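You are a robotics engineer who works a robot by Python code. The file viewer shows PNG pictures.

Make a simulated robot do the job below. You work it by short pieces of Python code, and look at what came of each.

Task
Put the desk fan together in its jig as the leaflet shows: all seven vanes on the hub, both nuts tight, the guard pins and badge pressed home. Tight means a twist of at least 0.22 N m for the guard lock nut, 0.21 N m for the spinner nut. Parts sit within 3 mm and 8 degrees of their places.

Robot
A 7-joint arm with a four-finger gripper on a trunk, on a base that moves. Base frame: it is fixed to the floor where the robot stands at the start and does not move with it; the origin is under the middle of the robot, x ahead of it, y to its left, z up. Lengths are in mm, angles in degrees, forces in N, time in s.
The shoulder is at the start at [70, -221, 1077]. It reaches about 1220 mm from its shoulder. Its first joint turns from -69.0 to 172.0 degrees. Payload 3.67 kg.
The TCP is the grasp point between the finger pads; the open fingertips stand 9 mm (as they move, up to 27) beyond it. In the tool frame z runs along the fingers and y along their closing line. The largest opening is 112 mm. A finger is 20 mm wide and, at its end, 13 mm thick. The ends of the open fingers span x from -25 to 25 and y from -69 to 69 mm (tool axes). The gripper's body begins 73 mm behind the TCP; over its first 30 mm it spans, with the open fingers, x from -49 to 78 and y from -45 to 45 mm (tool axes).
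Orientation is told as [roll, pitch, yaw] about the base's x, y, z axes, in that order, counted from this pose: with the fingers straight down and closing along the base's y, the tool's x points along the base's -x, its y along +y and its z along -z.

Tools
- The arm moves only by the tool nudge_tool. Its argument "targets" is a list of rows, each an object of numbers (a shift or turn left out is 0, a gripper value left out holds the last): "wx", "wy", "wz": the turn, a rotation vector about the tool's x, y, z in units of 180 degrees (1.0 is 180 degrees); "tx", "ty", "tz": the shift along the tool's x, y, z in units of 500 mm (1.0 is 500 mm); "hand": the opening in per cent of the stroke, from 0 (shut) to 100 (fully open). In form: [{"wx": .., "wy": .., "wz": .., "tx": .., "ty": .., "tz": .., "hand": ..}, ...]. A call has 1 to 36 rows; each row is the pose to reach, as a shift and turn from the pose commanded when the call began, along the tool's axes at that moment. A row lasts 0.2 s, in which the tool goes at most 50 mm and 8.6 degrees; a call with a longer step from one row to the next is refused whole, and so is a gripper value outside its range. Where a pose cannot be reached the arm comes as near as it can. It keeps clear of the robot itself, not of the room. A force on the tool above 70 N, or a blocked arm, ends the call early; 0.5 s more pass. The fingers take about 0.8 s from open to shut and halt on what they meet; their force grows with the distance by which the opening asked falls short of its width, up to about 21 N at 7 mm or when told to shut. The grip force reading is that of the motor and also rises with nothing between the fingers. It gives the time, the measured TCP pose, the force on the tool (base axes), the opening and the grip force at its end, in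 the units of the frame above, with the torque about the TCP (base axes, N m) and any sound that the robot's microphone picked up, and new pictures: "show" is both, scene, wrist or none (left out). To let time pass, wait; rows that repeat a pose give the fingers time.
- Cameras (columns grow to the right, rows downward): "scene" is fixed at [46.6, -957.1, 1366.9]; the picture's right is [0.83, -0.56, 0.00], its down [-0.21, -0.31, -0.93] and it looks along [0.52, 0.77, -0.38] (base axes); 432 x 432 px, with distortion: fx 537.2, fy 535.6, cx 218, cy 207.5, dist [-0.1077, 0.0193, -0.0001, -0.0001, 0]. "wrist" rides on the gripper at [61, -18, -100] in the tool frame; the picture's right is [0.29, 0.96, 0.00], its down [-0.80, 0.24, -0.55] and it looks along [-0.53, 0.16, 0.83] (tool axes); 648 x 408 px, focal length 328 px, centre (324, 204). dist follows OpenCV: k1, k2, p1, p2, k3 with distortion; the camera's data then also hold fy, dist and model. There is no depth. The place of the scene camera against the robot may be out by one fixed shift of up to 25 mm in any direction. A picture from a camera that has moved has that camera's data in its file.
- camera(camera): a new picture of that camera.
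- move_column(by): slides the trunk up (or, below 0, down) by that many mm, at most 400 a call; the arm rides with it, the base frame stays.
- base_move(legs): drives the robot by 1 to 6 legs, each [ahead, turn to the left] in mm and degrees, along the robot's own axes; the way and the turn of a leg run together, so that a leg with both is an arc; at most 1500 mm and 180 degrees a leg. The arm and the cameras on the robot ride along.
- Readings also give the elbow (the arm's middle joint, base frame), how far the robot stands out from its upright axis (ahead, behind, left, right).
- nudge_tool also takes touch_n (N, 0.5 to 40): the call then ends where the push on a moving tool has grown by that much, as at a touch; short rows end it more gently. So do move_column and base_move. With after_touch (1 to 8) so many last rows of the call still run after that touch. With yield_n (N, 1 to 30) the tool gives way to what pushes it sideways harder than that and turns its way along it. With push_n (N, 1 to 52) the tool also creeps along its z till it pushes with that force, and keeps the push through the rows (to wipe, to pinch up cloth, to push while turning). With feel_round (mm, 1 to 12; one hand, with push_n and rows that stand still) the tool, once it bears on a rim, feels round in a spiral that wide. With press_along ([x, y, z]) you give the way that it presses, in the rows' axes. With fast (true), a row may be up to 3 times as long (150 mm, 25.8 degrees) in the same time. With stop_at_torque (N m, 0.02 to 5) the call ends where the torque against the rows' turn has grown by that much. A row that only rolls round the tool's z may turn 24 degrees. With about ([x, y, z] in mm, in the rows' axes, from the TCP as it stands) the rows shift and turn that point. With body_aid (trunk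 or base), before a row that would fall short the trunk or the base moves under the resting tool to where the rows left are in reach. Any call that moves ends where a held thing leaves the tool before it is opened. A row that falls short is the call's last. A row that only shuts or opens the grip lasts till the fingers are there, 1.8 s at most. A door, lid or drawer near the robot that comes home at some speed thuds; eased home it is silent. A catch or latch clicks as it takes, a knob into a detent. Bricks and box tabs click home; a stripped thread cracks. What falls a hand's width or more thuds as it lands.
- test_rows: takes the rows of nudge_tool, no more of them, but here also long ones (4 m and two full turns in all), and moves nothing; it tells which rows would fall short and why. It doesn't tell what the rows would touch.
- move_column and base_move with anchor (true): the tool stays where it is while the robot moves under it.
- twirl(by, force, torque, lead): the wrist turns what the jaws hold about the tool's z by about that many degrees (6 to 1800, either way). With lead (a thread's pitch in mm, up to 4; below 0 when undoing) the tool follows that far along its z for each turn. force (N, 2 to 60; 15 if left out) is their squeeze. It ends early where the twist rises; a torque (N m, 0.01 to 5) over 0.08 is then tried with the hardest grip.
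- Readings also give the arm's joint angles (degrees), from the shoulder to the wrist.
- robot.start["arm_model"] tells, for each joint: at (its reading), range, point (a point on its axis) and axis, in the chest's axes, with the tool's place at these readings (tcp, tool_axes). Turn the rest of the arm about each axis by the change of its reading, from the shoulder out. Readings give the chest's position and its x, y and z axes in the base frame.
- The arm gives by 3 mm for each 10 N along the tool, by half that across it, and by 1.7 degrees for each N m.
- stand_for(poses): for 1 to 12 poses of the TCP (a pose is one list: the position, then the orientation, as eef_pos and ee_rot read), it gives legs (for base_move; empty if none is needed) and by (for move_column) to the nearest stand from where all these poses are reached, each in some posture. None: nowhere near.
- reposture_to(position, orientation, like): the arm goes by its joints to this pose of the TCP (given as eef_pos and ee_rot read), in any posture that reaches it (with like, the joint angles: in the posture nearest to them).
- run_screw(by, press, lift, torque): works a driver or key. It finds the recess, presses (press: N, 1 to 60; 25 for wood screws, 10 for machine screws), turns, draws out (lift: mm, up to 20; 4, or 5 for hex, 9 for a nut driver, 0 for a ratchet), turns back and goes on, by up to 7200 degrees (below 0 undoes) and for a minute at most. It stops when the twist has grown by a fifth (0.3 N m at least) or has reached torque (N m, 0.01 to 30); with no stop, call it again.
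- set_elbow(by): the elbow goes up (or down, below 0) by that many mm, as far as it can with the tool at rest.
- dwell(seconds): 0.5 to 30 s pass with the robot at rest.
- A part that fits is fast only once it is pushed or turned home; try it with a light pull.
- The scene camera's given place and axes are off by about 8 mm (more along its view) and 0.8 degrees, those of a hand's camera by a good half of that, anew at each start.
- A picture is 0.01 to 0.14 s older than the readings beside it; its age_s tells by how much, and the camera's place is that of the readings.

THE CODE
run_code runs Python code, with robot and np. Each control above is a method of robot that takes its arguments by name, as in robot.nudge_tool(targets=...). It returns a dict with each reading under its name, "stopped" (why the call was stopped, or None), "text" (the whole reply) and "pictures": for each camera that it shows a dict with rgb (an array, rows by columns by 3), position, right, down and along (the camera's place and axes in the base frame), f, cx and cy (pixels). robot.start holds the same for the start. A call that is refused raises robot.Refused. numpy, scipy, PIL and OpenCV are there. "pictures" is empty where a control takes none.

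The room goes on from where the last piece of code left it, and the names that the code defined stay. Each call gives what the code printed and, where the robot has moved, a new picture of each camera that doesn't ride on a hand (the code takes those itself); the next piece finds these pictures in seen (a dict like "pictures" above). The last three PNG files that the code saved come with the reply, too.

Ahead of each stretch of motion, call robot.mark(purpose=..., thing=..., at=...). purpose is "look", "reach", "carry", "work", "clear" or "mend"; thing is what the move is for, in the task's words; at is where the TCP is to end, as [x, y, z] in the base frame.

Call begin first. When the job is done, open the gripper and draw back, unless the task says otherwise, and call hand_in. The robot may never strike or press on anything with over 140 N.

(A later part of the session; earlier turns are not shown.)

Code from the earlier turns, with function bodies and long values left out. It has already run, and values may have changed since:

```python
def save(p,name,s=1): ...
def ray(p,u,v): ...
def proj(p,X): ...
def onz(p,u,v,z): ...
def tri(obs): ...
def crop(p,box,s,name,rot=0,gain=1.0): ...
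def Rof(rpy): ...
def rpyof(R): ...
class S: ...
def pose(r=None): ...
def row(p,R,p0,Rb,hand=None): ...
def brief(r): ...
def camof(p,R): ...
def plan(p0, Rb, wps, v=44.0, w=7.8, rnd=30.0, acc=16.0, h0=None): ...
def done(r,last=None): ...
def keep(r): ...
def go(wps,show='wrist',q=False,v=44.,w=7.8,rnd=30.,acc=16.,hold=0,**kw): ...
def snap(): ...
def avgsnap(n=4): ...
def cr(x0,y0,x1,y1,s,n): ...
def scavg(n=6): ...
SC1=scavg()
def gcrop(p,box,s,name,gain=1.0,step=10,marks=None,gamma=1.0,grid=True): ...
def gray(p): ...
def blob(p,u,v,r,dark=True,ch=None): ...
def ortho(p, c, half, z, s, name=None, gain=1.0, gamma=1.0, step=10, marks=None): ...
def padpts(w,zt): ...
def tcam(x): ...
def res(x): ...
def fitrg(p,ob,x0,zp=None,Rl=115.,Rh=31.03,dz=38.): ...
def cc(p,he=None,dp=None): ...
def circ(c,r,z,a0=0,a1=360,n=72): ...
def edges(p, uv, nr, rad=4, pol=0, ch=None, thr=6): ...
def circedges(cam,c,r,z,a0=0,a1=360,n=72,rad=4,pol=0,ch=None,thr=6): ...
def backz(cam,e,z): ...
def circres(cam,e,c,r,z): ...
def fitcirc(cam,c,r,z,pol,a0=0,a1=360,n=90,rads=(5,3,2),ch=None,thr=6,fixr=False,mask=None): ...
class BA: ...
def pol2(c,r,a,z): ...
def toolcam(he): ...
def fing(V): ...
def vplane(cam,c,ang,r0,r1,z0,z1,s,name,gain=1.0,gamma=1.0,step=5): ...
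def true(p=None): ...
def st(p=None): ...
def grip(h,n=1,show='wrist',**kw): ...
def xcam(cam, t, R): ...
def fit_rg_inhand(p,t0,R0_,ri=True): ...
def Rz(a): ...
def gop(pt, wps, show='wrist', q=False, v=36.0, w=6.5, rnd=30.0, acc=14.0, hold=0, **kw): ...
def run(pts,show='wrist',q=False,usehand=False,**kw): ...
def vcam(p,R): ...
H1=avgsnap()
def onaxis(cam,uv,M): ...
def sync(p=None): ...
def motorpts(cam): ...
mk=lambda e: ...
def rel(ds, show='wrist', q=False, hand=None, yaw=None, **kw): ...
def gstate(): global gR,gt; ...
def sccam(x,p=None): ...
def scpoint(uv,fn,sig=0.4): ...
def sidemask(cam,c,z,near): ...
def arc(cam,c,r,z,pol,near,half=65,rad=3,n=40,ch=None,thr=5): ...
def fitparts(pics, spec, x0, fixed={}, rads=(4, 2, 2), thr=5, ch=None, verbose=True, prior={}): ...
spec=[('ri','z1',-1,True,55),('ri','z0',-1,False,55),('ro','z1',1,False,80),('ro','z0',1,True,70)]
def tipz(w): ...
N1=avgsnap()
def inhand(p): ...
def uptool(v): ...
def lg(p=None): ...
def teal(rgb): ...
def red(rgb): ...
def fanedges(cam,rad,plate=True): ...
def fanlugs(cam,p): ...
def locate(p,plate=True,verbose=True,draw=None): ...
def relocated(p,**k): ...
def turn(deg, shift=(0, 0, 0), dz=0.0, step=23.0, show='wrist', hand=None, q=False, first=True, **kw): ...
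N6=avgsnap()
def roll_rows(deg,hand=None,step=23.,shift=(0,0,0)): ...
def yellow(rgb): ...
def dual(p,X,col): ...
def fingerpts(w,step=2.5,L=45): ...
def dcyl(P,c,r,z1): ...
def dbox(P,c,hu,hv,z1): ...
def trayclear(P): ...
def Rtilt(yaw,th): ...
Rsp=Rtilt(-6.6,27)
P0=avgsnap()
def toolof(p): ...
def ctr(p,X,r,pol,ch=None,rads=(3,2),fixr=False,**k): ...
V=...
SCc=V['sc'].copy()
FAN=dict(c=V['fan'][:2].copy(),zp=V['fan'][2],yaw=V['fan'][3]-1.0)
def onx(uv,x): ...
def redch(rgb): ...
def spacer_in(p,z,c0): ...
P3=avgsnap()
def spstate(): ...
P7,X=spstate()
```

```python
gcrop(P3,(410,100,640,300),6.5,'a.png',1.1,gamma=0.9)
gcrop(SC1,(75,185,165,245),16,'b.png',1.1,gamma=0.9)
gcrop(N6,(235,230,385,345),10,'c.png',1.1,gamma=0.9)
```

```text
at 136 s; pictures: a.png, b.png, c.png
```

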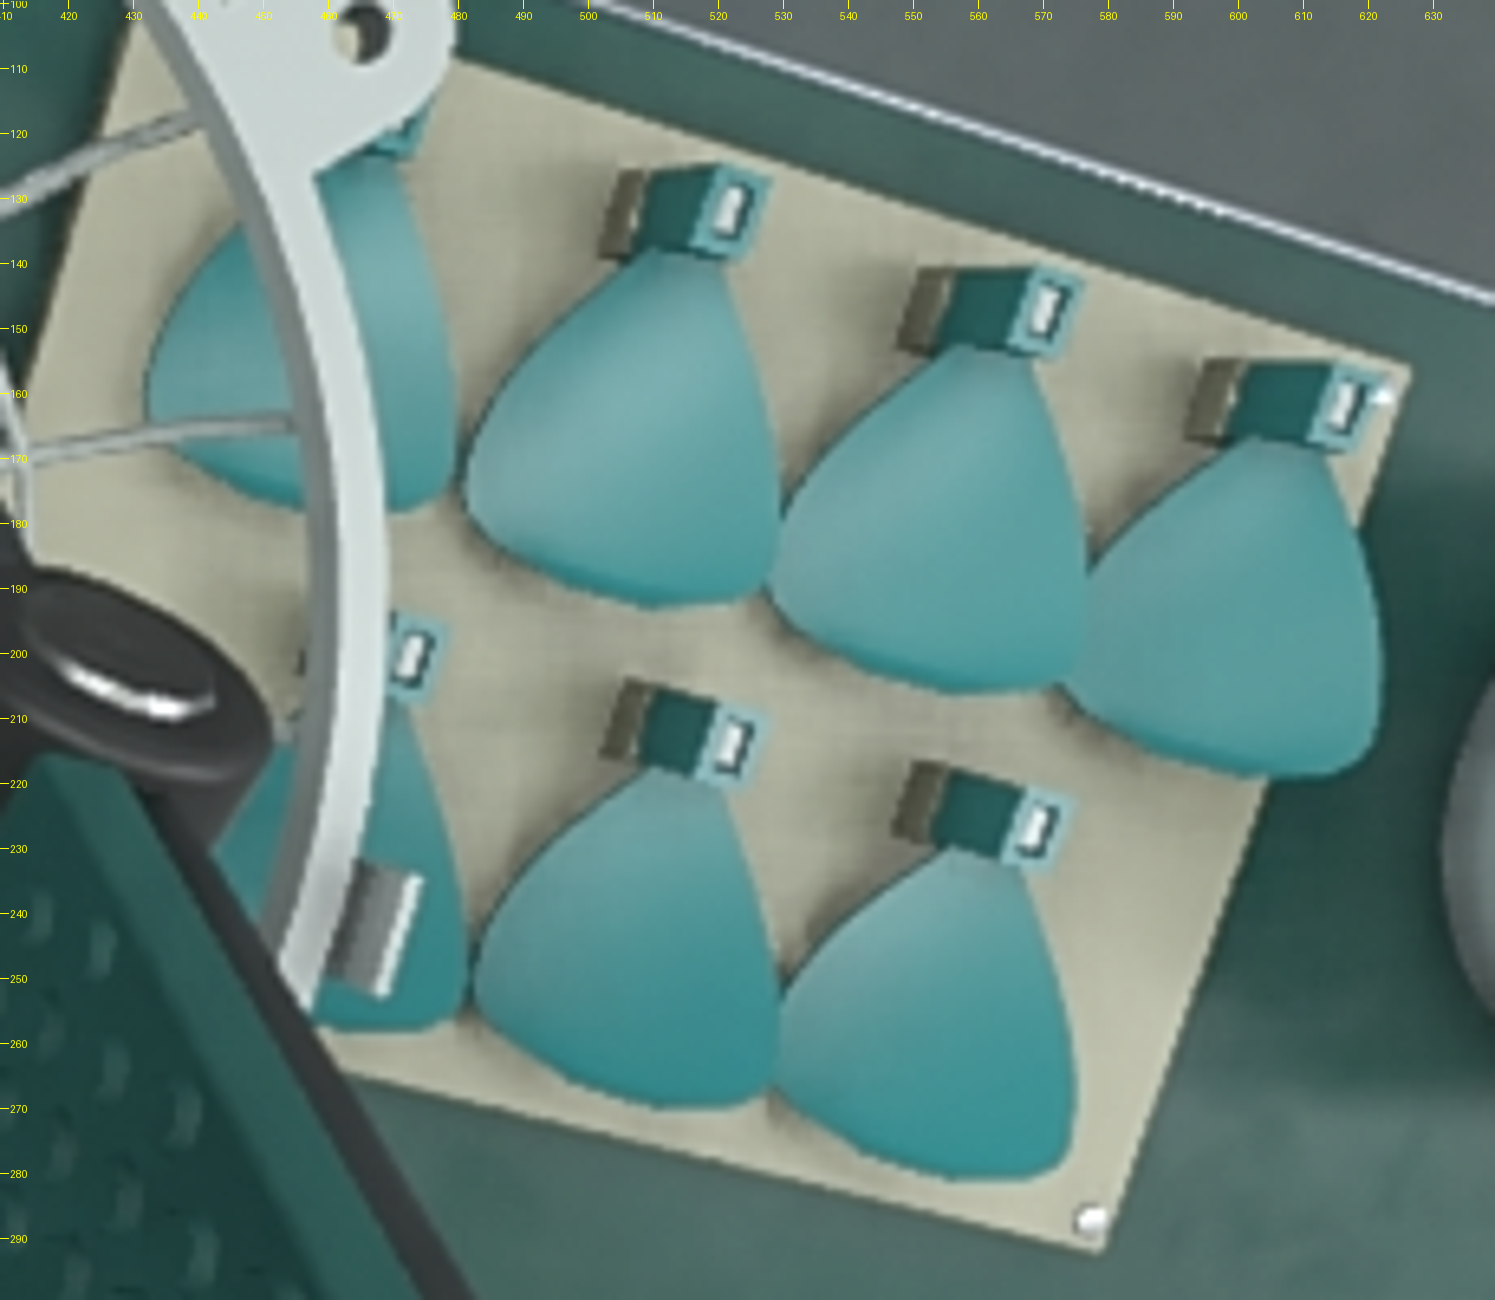

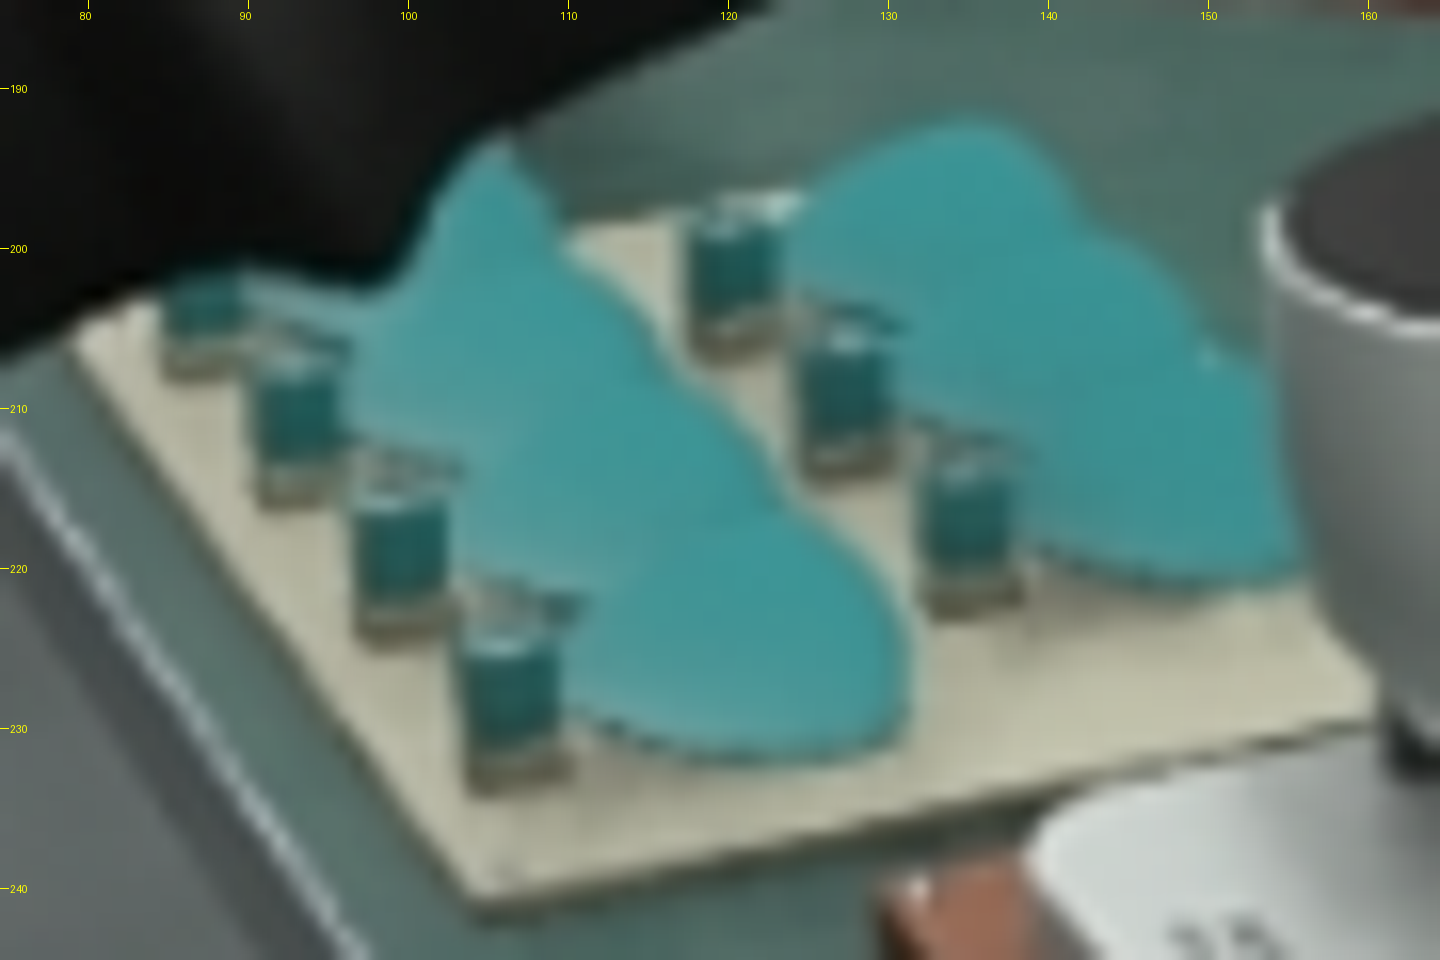

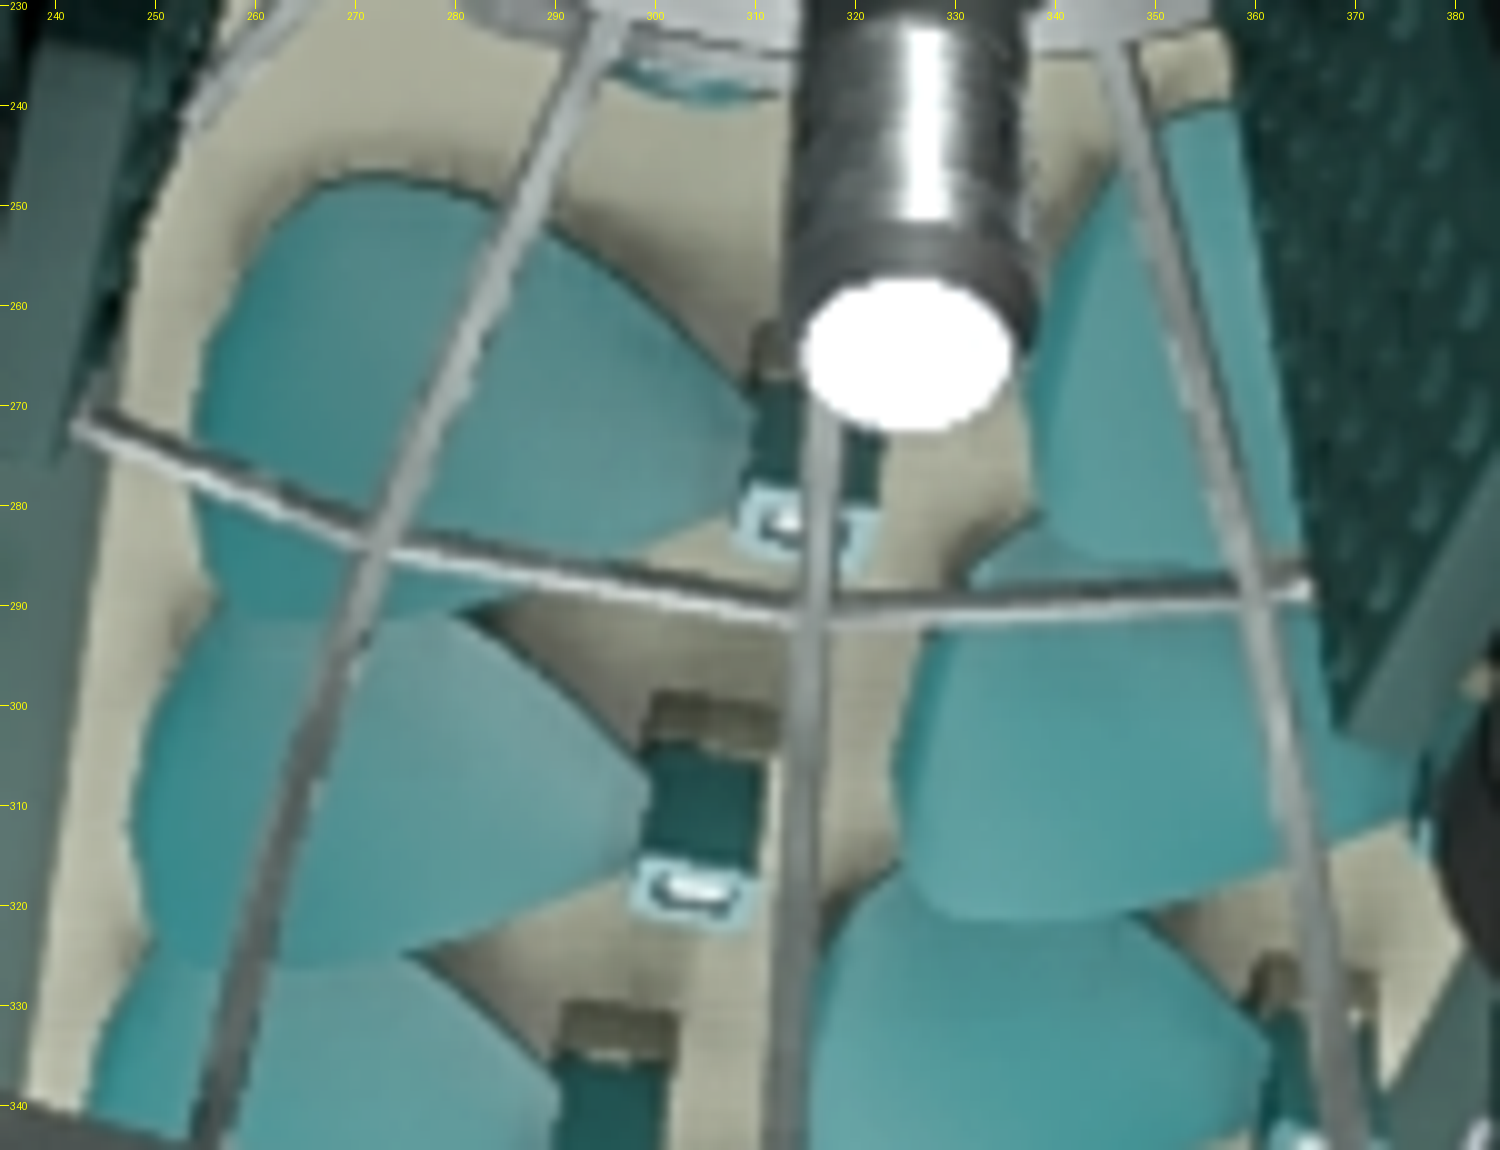

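```python
AX=np.array([604.25,72.65])
HUB=V['hub'][:2].copy(); Rhub=Rof((0,0,48))
print(robot.test_rows(targets=[row([*HUB,1030],Rhub,S.cp,S.cR),row([*HUB,812],Rhub,S.cp,S.cR)])['text'])
cs=sccam(SCc)
vplane(cs,HUB,-34,-45,45,770,830,14,'a.png',gamma=0.8)
d,Es=fitparts([P0,H1],[('ro','z1',0,False,60),('ro','z0',0,True,60)],dict(cx=568,cy=-104.7,ro=33.5,z1=795,z0=792),rads=(3,2),thr=3)
gcrop(P0,(220,220,350,360),8,'b.png',1.2,gamma=0.7,marks=[(e,'red') for k,_,_,_,e in Es if k==0])
```

```text
every row is in reach
{'cx': 567.97, 'cy': -104.65, 'ro': 34.31, 'z1': 795.08, 'z0': 796.59} inl 0.8 128
at 136 s; pictures: scene, a.png, b.png
```

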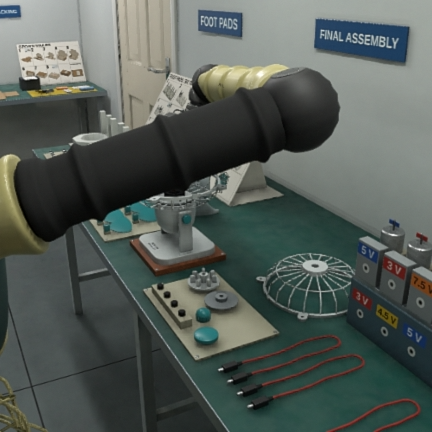

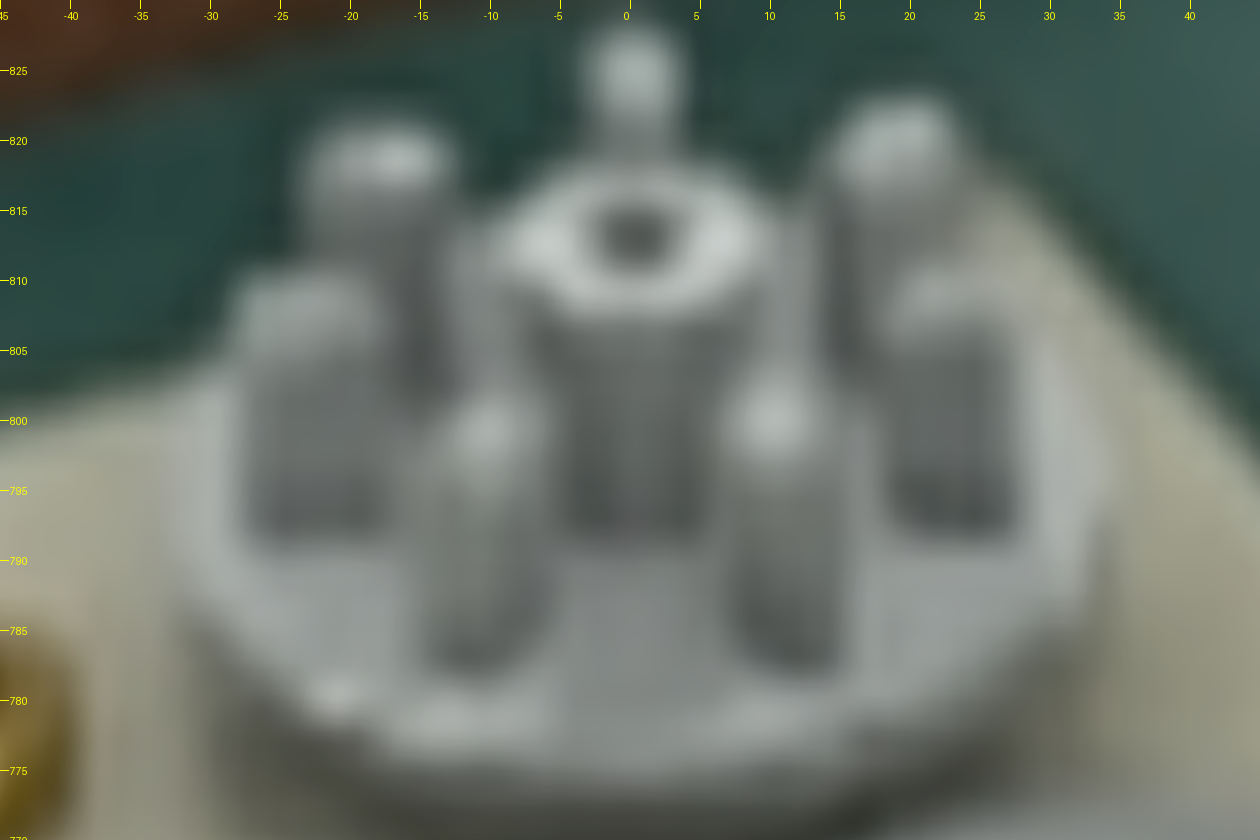

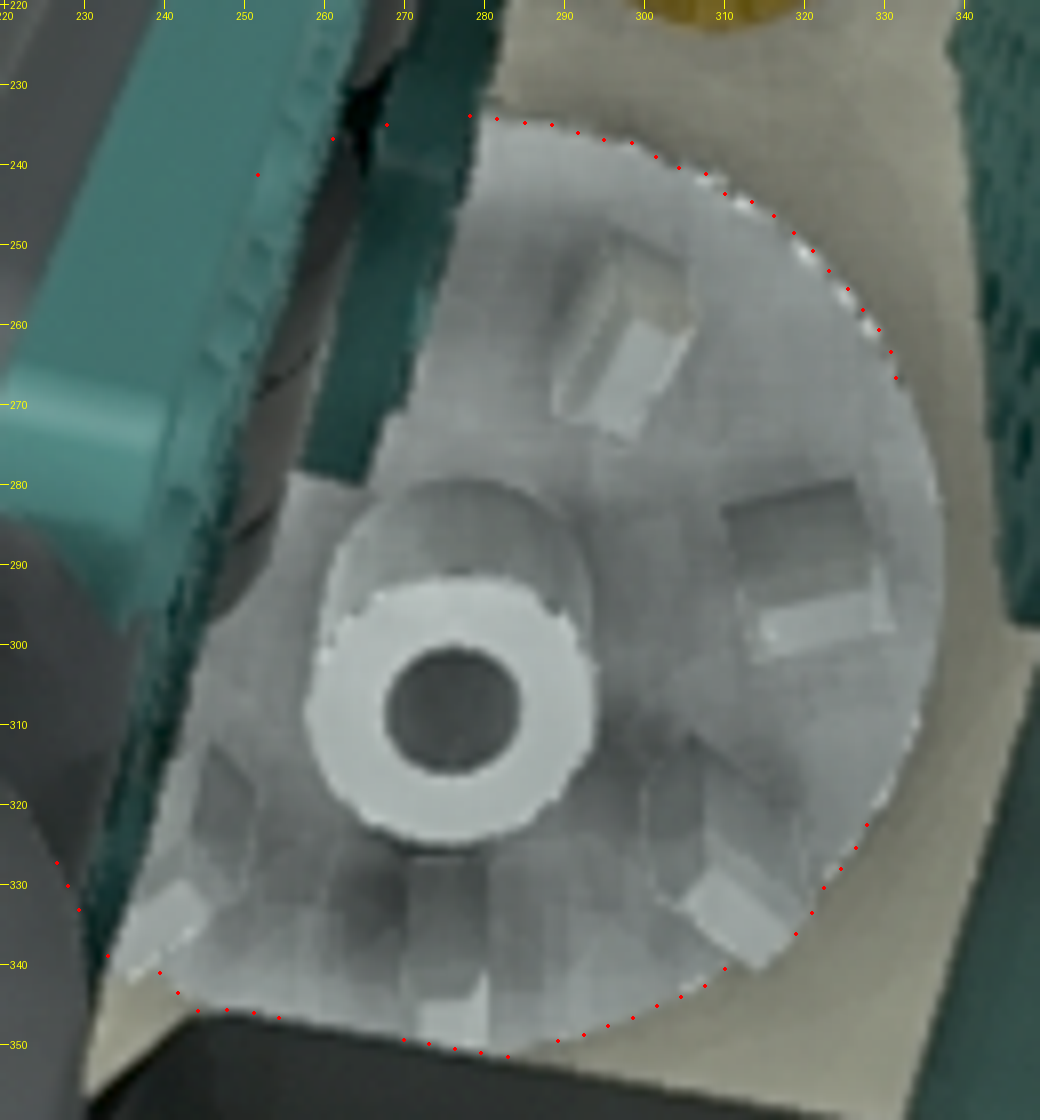

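```python
q=relocated(P7); t,R=true(P7); S.cp,S.cR=t,Rsp
robot.mark(purpose='clear',thing='spacer',at=list(S.cp+[0,0,60]))
r=grip(30,1,show='none')
p0=S.cp.copy()
robot.mark(purpose='reach',thing='hub',at=[*HUB,811])
r=go([(p0+[0,0,70],Rsp,30),((570,-105,1020),Rof((0,0,40)),62),((*HUB,930),Rhub,69),((*HUB,850),Rhub,69)],rnd=25,hold=1)
U0=avgsnap(); lg()
crop(U0,(0,0,648,408),2.4,'a.png',gain=1.2)
```

```text
locate [ 0.96  0.16 -0.24  0.02 -0.01 -0.  ] inl 194 199 lugs [(0, np.float64(2.8))] [-0.16  0.06]
t 136.6 pos [599.6, 74.3, 975.4] rot [-0.1, 27.0, -6.6] F [0.2, 0.4, 0.1] M [-0.03, -0.01, -0.03] w 34.0 gf 0.0 stop: None
   > mean force: [0.11, 0.11, 0.42]
   > joints allow a turn about the tool's z of: [300.0, -80.0]
   q [107.0, 23.0, 79.8, 100.5, 131.5, 88.4, -99.9] elbow [542.6, -389.9, 1214.4] chest z 1076.5
t 140.1 pos [567.0, -105.4, 851.7] rot [0.0, 0.3, 47.9] F [-0.3, -0.4, 0.5] M [0.0, 0.01, -0.01] w 76.1 gf 0.0 stop: None
   > joints allow a turn about the tool's z of: [320.0, -20.0]
   q [99.3, 45.6, 78.7, 127.2, 92.5, 82.6, -147.1] elbow [455.0, -567.3, 1133.4] chest z 1078.8
true [ 566.98 -105.1   851.18] [ 0.01  0.29 47.89] err [-1.02 -0.38  1.18] [-0.21  0.2  -0.11] eef err [-1.   -0.67  1.7 ]
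at 140 s; pictures: scene, a.png
```

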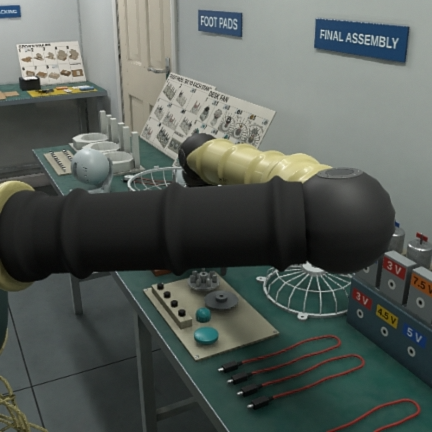

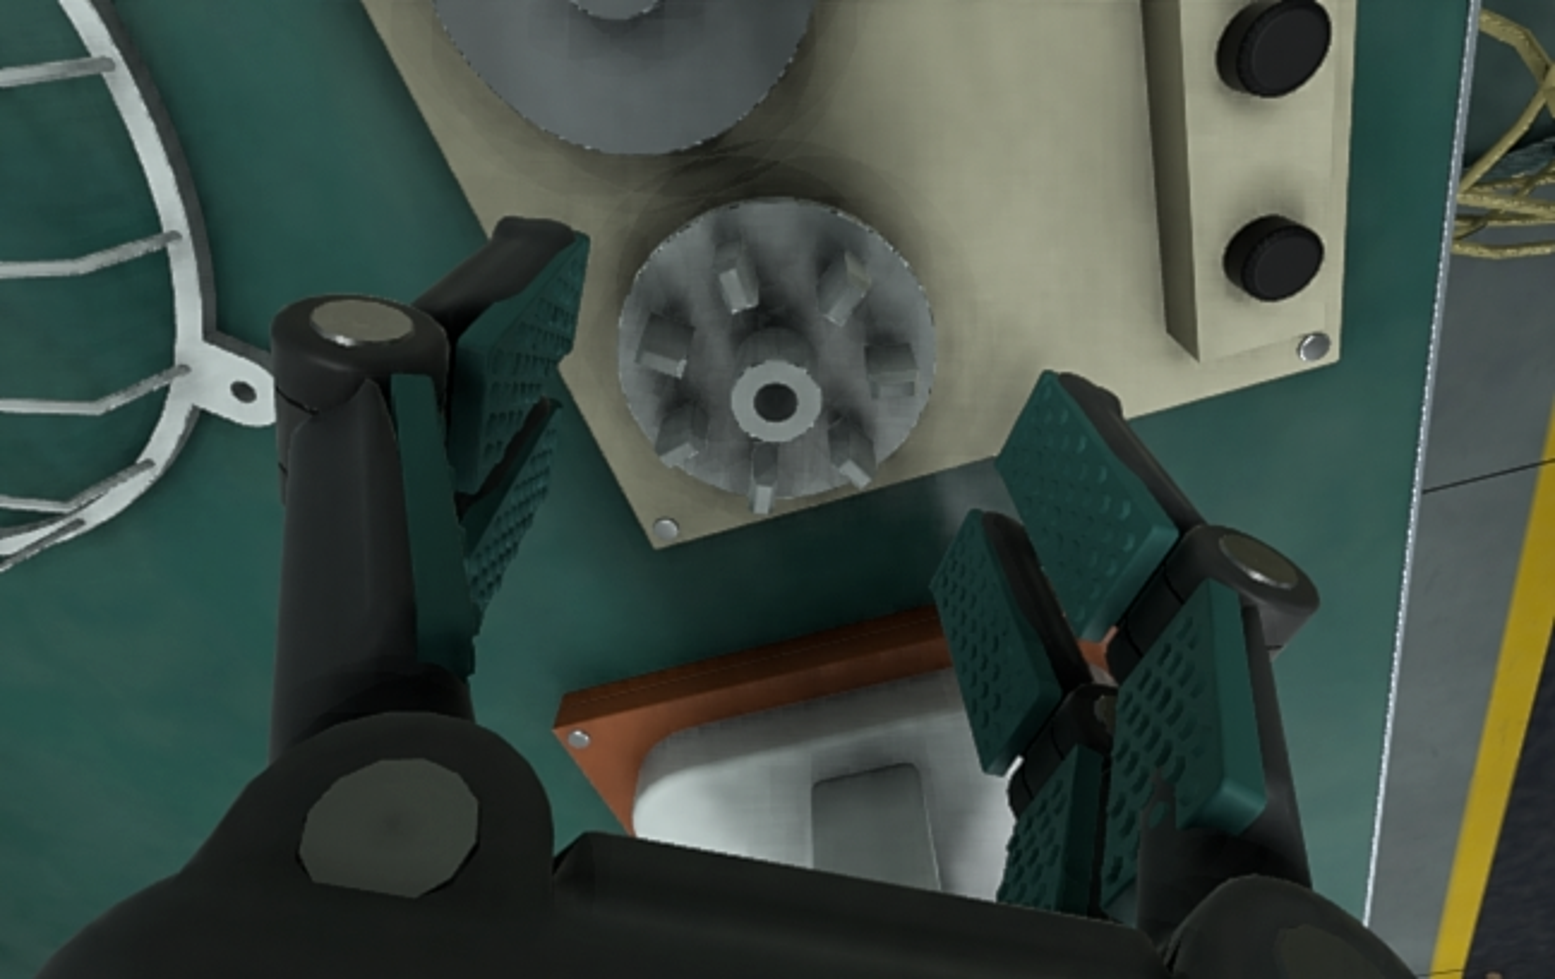

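```python
hubspec=[('4.25','zt',1,None,0),('rb','zt',-1,None,0),('ro','zd',0,False,75)]
d,Es=fitparts([U0,P0],hubspec,dict(cx=568,cy=-104.7,zt=813.2,rb=9.5,ro=34,zd=795),rads=(4,2,2),thr=3)
HG=dict(rb=d['rb'],ro=d['ro'],h=d['zt']-d['zd'])
d,Es=fitparts([U0],hubspec,dict(cx=568,cy=-104.7),dict(zt=d['zt'],rb=d['rb'],ro=d['ro'],zd=d['zd']),rads=(4,2,2),thr=3)
t,R=true(U0); S.cp=S.cp+0.5*(t-S.cp)
tg=np.array([d['cx'],d['cy'],789.5+tipz(67)])
print(tg)
r=go([(tg+[0,0,18],Rhub),(tg,Rhub)],v=16,acc=8,rnd=8,show='none',hold=1)
r=grip(0,1); U1=avgsnap(); lg()
crop(U1,(150,50,500,350),4,'a.png',gain=1.3)
```

```text
{'cx': 568.7, 'cy': -104.43, 'zt': 813.17, 'rb': 8.74, 'ro': 33.57, 'zd': 796.59} inl 0.5 292
{'zt': 813.17, 'rb': 8.74, 'ro': 33.57, 'zd': 796.59, 'cx': 568.82, 'cy': -104.36} inl 0.88 153
[ 568.82 -104.36  812.89]
t 141.3 pos [569.1, -103.7, 812.4] rot [0.0, 0.3, 47.9] F [0.1, -0.6, -0.3] M [0.03, -0.01, -0.02] w 76.1 gf 0.0 stop: None
   > joints allow a turn about the tool's z of: [320.0, -20.0]
   q [96.2, 45.1, 77.1, 126.7, 88.5, 80.8, -146.7] elbow [462.1, -561.4, 1111.9] chest z 1078.5
t 142.4 pos [568.6, -103.8, 812.4] rot [0.0, 0.1, 48.0] F [0.0, 0.5, 1.3] M [-0.06, 0.01, -0.04] w 65.9 gf 20.9 stop: None
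   > mean force: [0.17, -0.02, 0.43]
   > joints allow a turn about the tool's z of: [320.0, -20.0]
   q [96.2, 45.1, 77.0, 126.7, 88.5, 80.7, -146.7] elbow [462.3, -566.9, 1115.2] chest z 1078.4
true [ 568.52 -103.37  812.01] [-0.    0.21 47.88] err [-0.29  0.99 -0.88] [-0.16  0.14 -0.12] eef err [-0.22  0.56 -0.49]
at 142 s; pictures: scene, a.png
```

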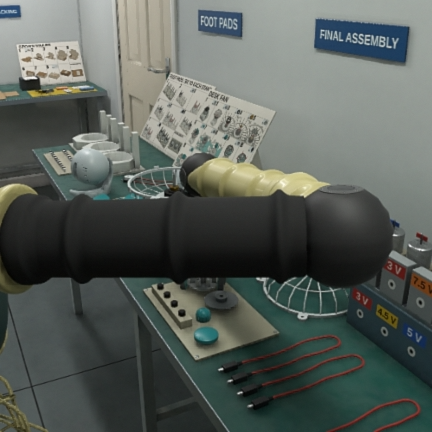

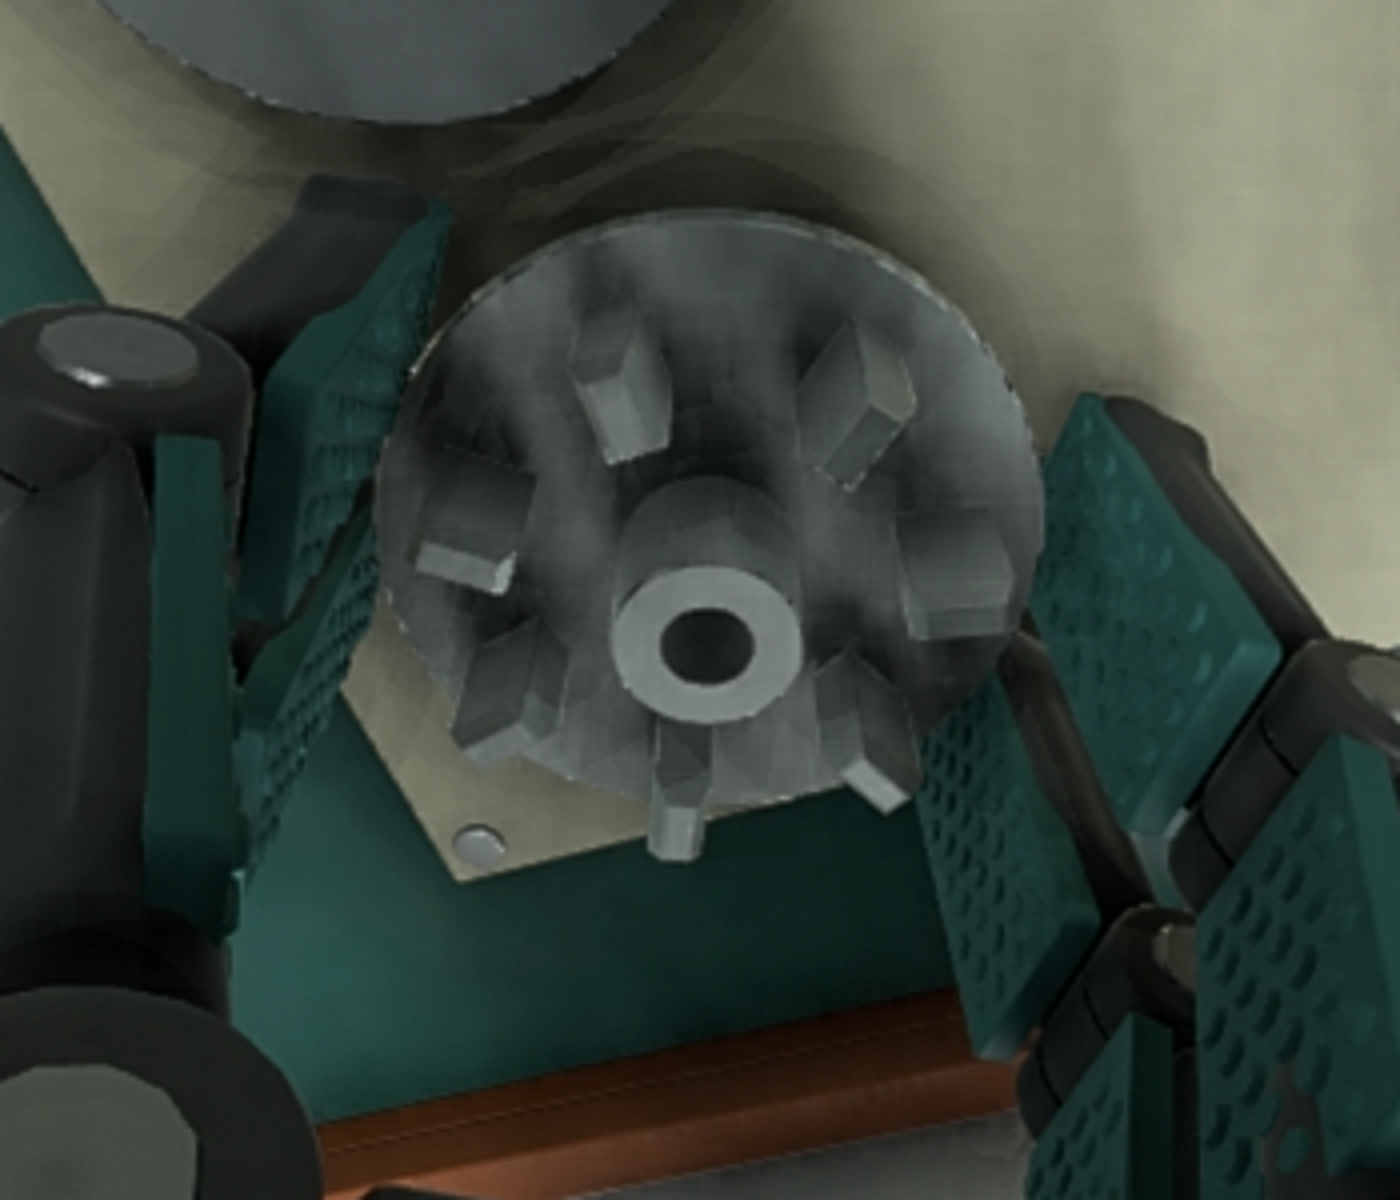

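```python
hubspec=[('ri','zt',1,None,0),('rb','zt',-1,None,0),('ro','zd',-1,False,40),('ro','zd-2.5',-1,True,70)]
d,Es=fitparts([inhand(U1)],hubspec,dict(cy=0,zt=1,rb=8.8,ro=33.5,zd=-16,ri=4.25),dict(cx=0),rads=(4,2,2),thr=3)
gcrop(U1,(220,90,430,280),7,'a.png',1.3,gamma=0.7,marks=[(e,'red') for k,_,_,_,e in Es])
d2,_=fitparts([inhand(N1)],spec,dict(cx=0,cy=0,z1=-19,z0=-32,ri=16,ro=23.5),prior=dict(cx=(0,0.05)))
print(812.0+d['zt'],812.0+d['zd'])
```

```text
{'cx': 0.0, 'cy': 0.3, 'zt': 0.55, 'rb': 8.75, 'ro': 34.61, 'zd': -16.51, 'ri': 4.39} inl 0.86 175
{'cx': -0.0, 'cy': 0.25, 'z1': -18.36, 'z0': -31.53, 'ri': 16.2, 'ro': 23.92} inl 0.86 147
812.5475031048509 795.4913478946175
at 142 s; pictures: a.png
```

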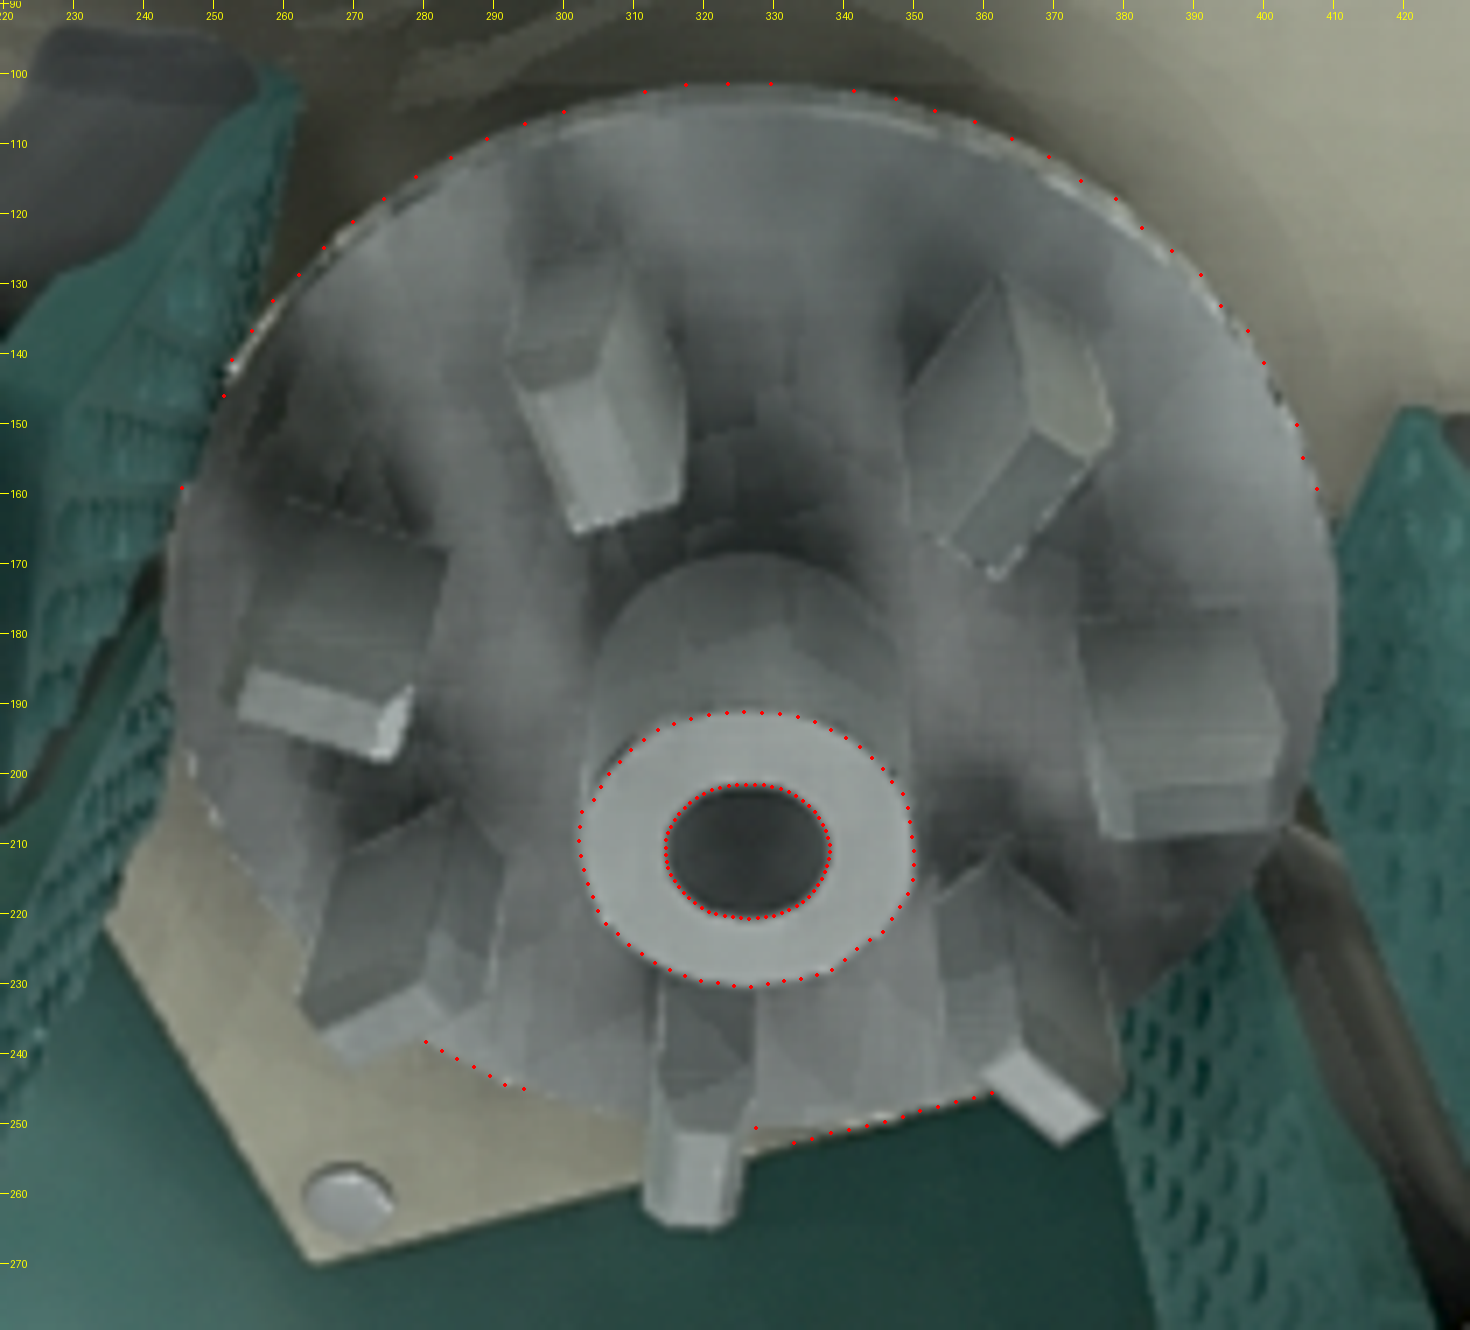

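```python
hb=np.array([0,0.3,27.5]); Rh2=Rof((0,0,-40))
t,R=true(U1); S.cp=S.cp+0.5*(t-S.cp)
robot.mark(purpose='carry',thing='hub',at=[*AX,974.5])
r=gop(hb,[((566,-108,980),Rhub),((580,-30,1015),Rof((0,0,5))),((*AX,1015),Rh2),((*AX,995),Rh2)],v=42,w=7.5,rnd=22,acc=12,hold=1)
def hubstate():
    p=avgsnap(); lg(); q=relocated(p,plate=False); t,R=q['T']; print('hub bottom',t+R@hb,rpyof(R),'axis',AX)
    d,Es=fitparts([inhand(p)],hubspec[:2],dict(cx=0,cy=0),dict(zt=.55,rb=8.75,ri=4.39),rads=(3,2),thr=3)
    crop(p,(0,0,648,408),2.4,'a.png',gain=1.2); return p,t+R@hb
U2,X=hubstate()
```

```text
t 146.9 pos [605.2, 72.8, 1022.7] rot [0.1, 0.1, -39.7] F [-1.0, -0.5, 0.5] M [-0.02, 0.01, 0.0] w 65.9 gf 20.8 stop: None
   > joints allow a turn about the tool's z of: [270.0, -120.0]
   q [117.6, 23.6, 78.3, 110.3, 113.8, 81.4, -57.9] elbow [511.1, -394.6, 1300.1] chest z 1078.2
true [ 605.26   72.52 1022.61] [  0.11   0.14 -39.75] err [1.2  0.1  0.11] [0.17 0.03 0.25] eef err [1.14 0.38 0.2 ]
locate [-0.22 -0.23 -1.11 -0.02 -0.01  0.01] inl 176 176 lugs [(1, np.float64(2.9)), (2, np.float64(2.6))] [-0.02 -0.03  0.14 -0.02]
hub bottom [605.22  72.59 994.  ] [  0.1    0.12 -39.74] axis [604.25  72.65]
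{'zt': 0.55, 'rb': 8.75, 'ri': 4.39, 'cx': 0.05, 'cy': 0.29} inl 0.8 118
at 147 s; pictures: scene, a.png
```

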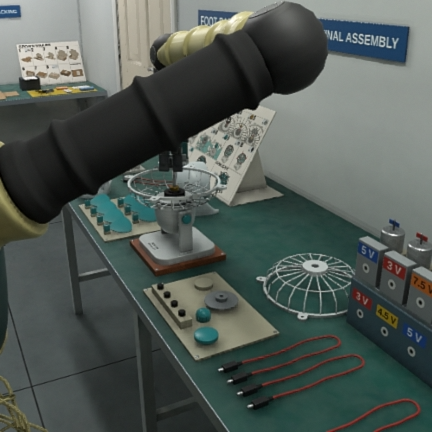

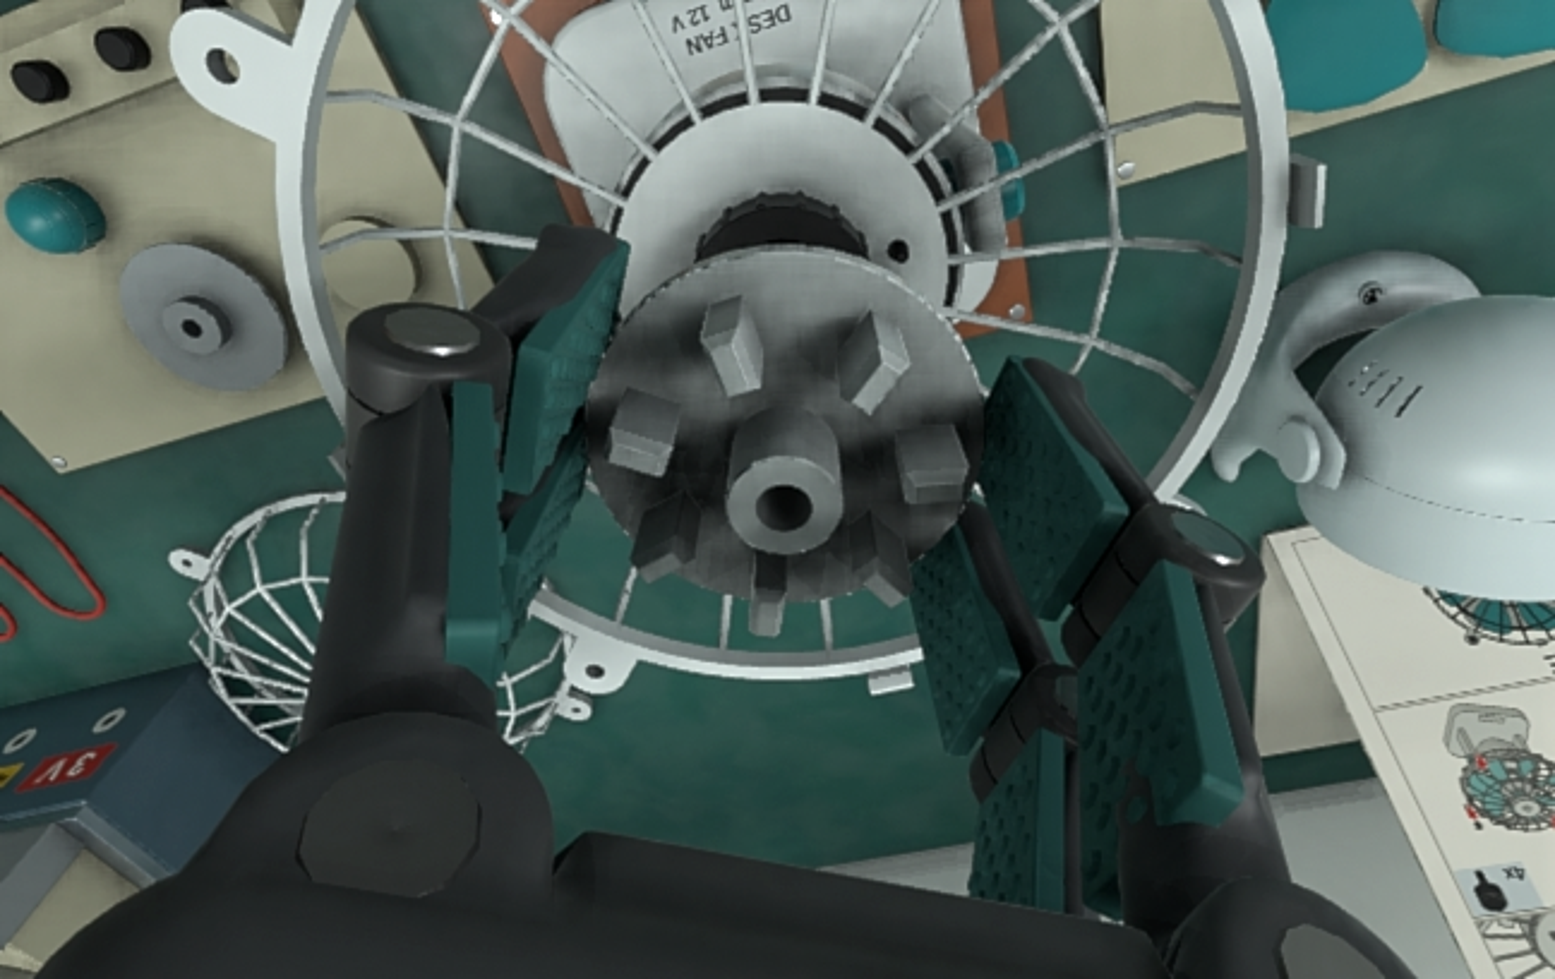

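```python
hb=np.array([0,0.3,19.5])
r=rel([(-.3,0,-3),(-.6,0,-6.5),(-.7,0,-9.5),(-.7,0,-11),(-.7,0,-11)])
U3,X=hubstate()
```

```text
t 148.0 pos [605.2, 74.1, 1011.2] rot [0.1, 0.1, -39.7] F [-0.3, 0.2, -0.6] M [-0.02, 0.0, -0.01] w 65.9 gf 21.1 stop: None
   > joints allow a turn about the tool's z of: [270.0, -120.0]
   q [116.8, 23.5, 78.2, 110.6, 113.0, 81.2, -57.6] elbow [514.1, -395.5, 1292.4] chest z 1077.3
true [ 605.19   74.   1011.  ] [  0.06   0.15 -39.73] err [ 1.84  1.58 -0.5 ] [0.14 0.08 0.27] eef err [ 1.84  1.68 -0.3 ]
locate [-0.03 -1.39  0.87  0.01 -0.02  0.01] inl 182 185 lugs [(1, np.float64(2.9)), (2, np.float64(2.6))] [ 0.07 -0.02  0.1  -0.04]
hub bottom [605.34  72.9  992.37] [  0.08   0.14 -39.72] axis [604.25  72.65]
{'zt': 0.55, 'rb': 8.75, 'ri': 4.39, 'cx': 0.05, 'cy': 0.3} inl 0.79 118
at 148 s; pictures: scene, a.png
```

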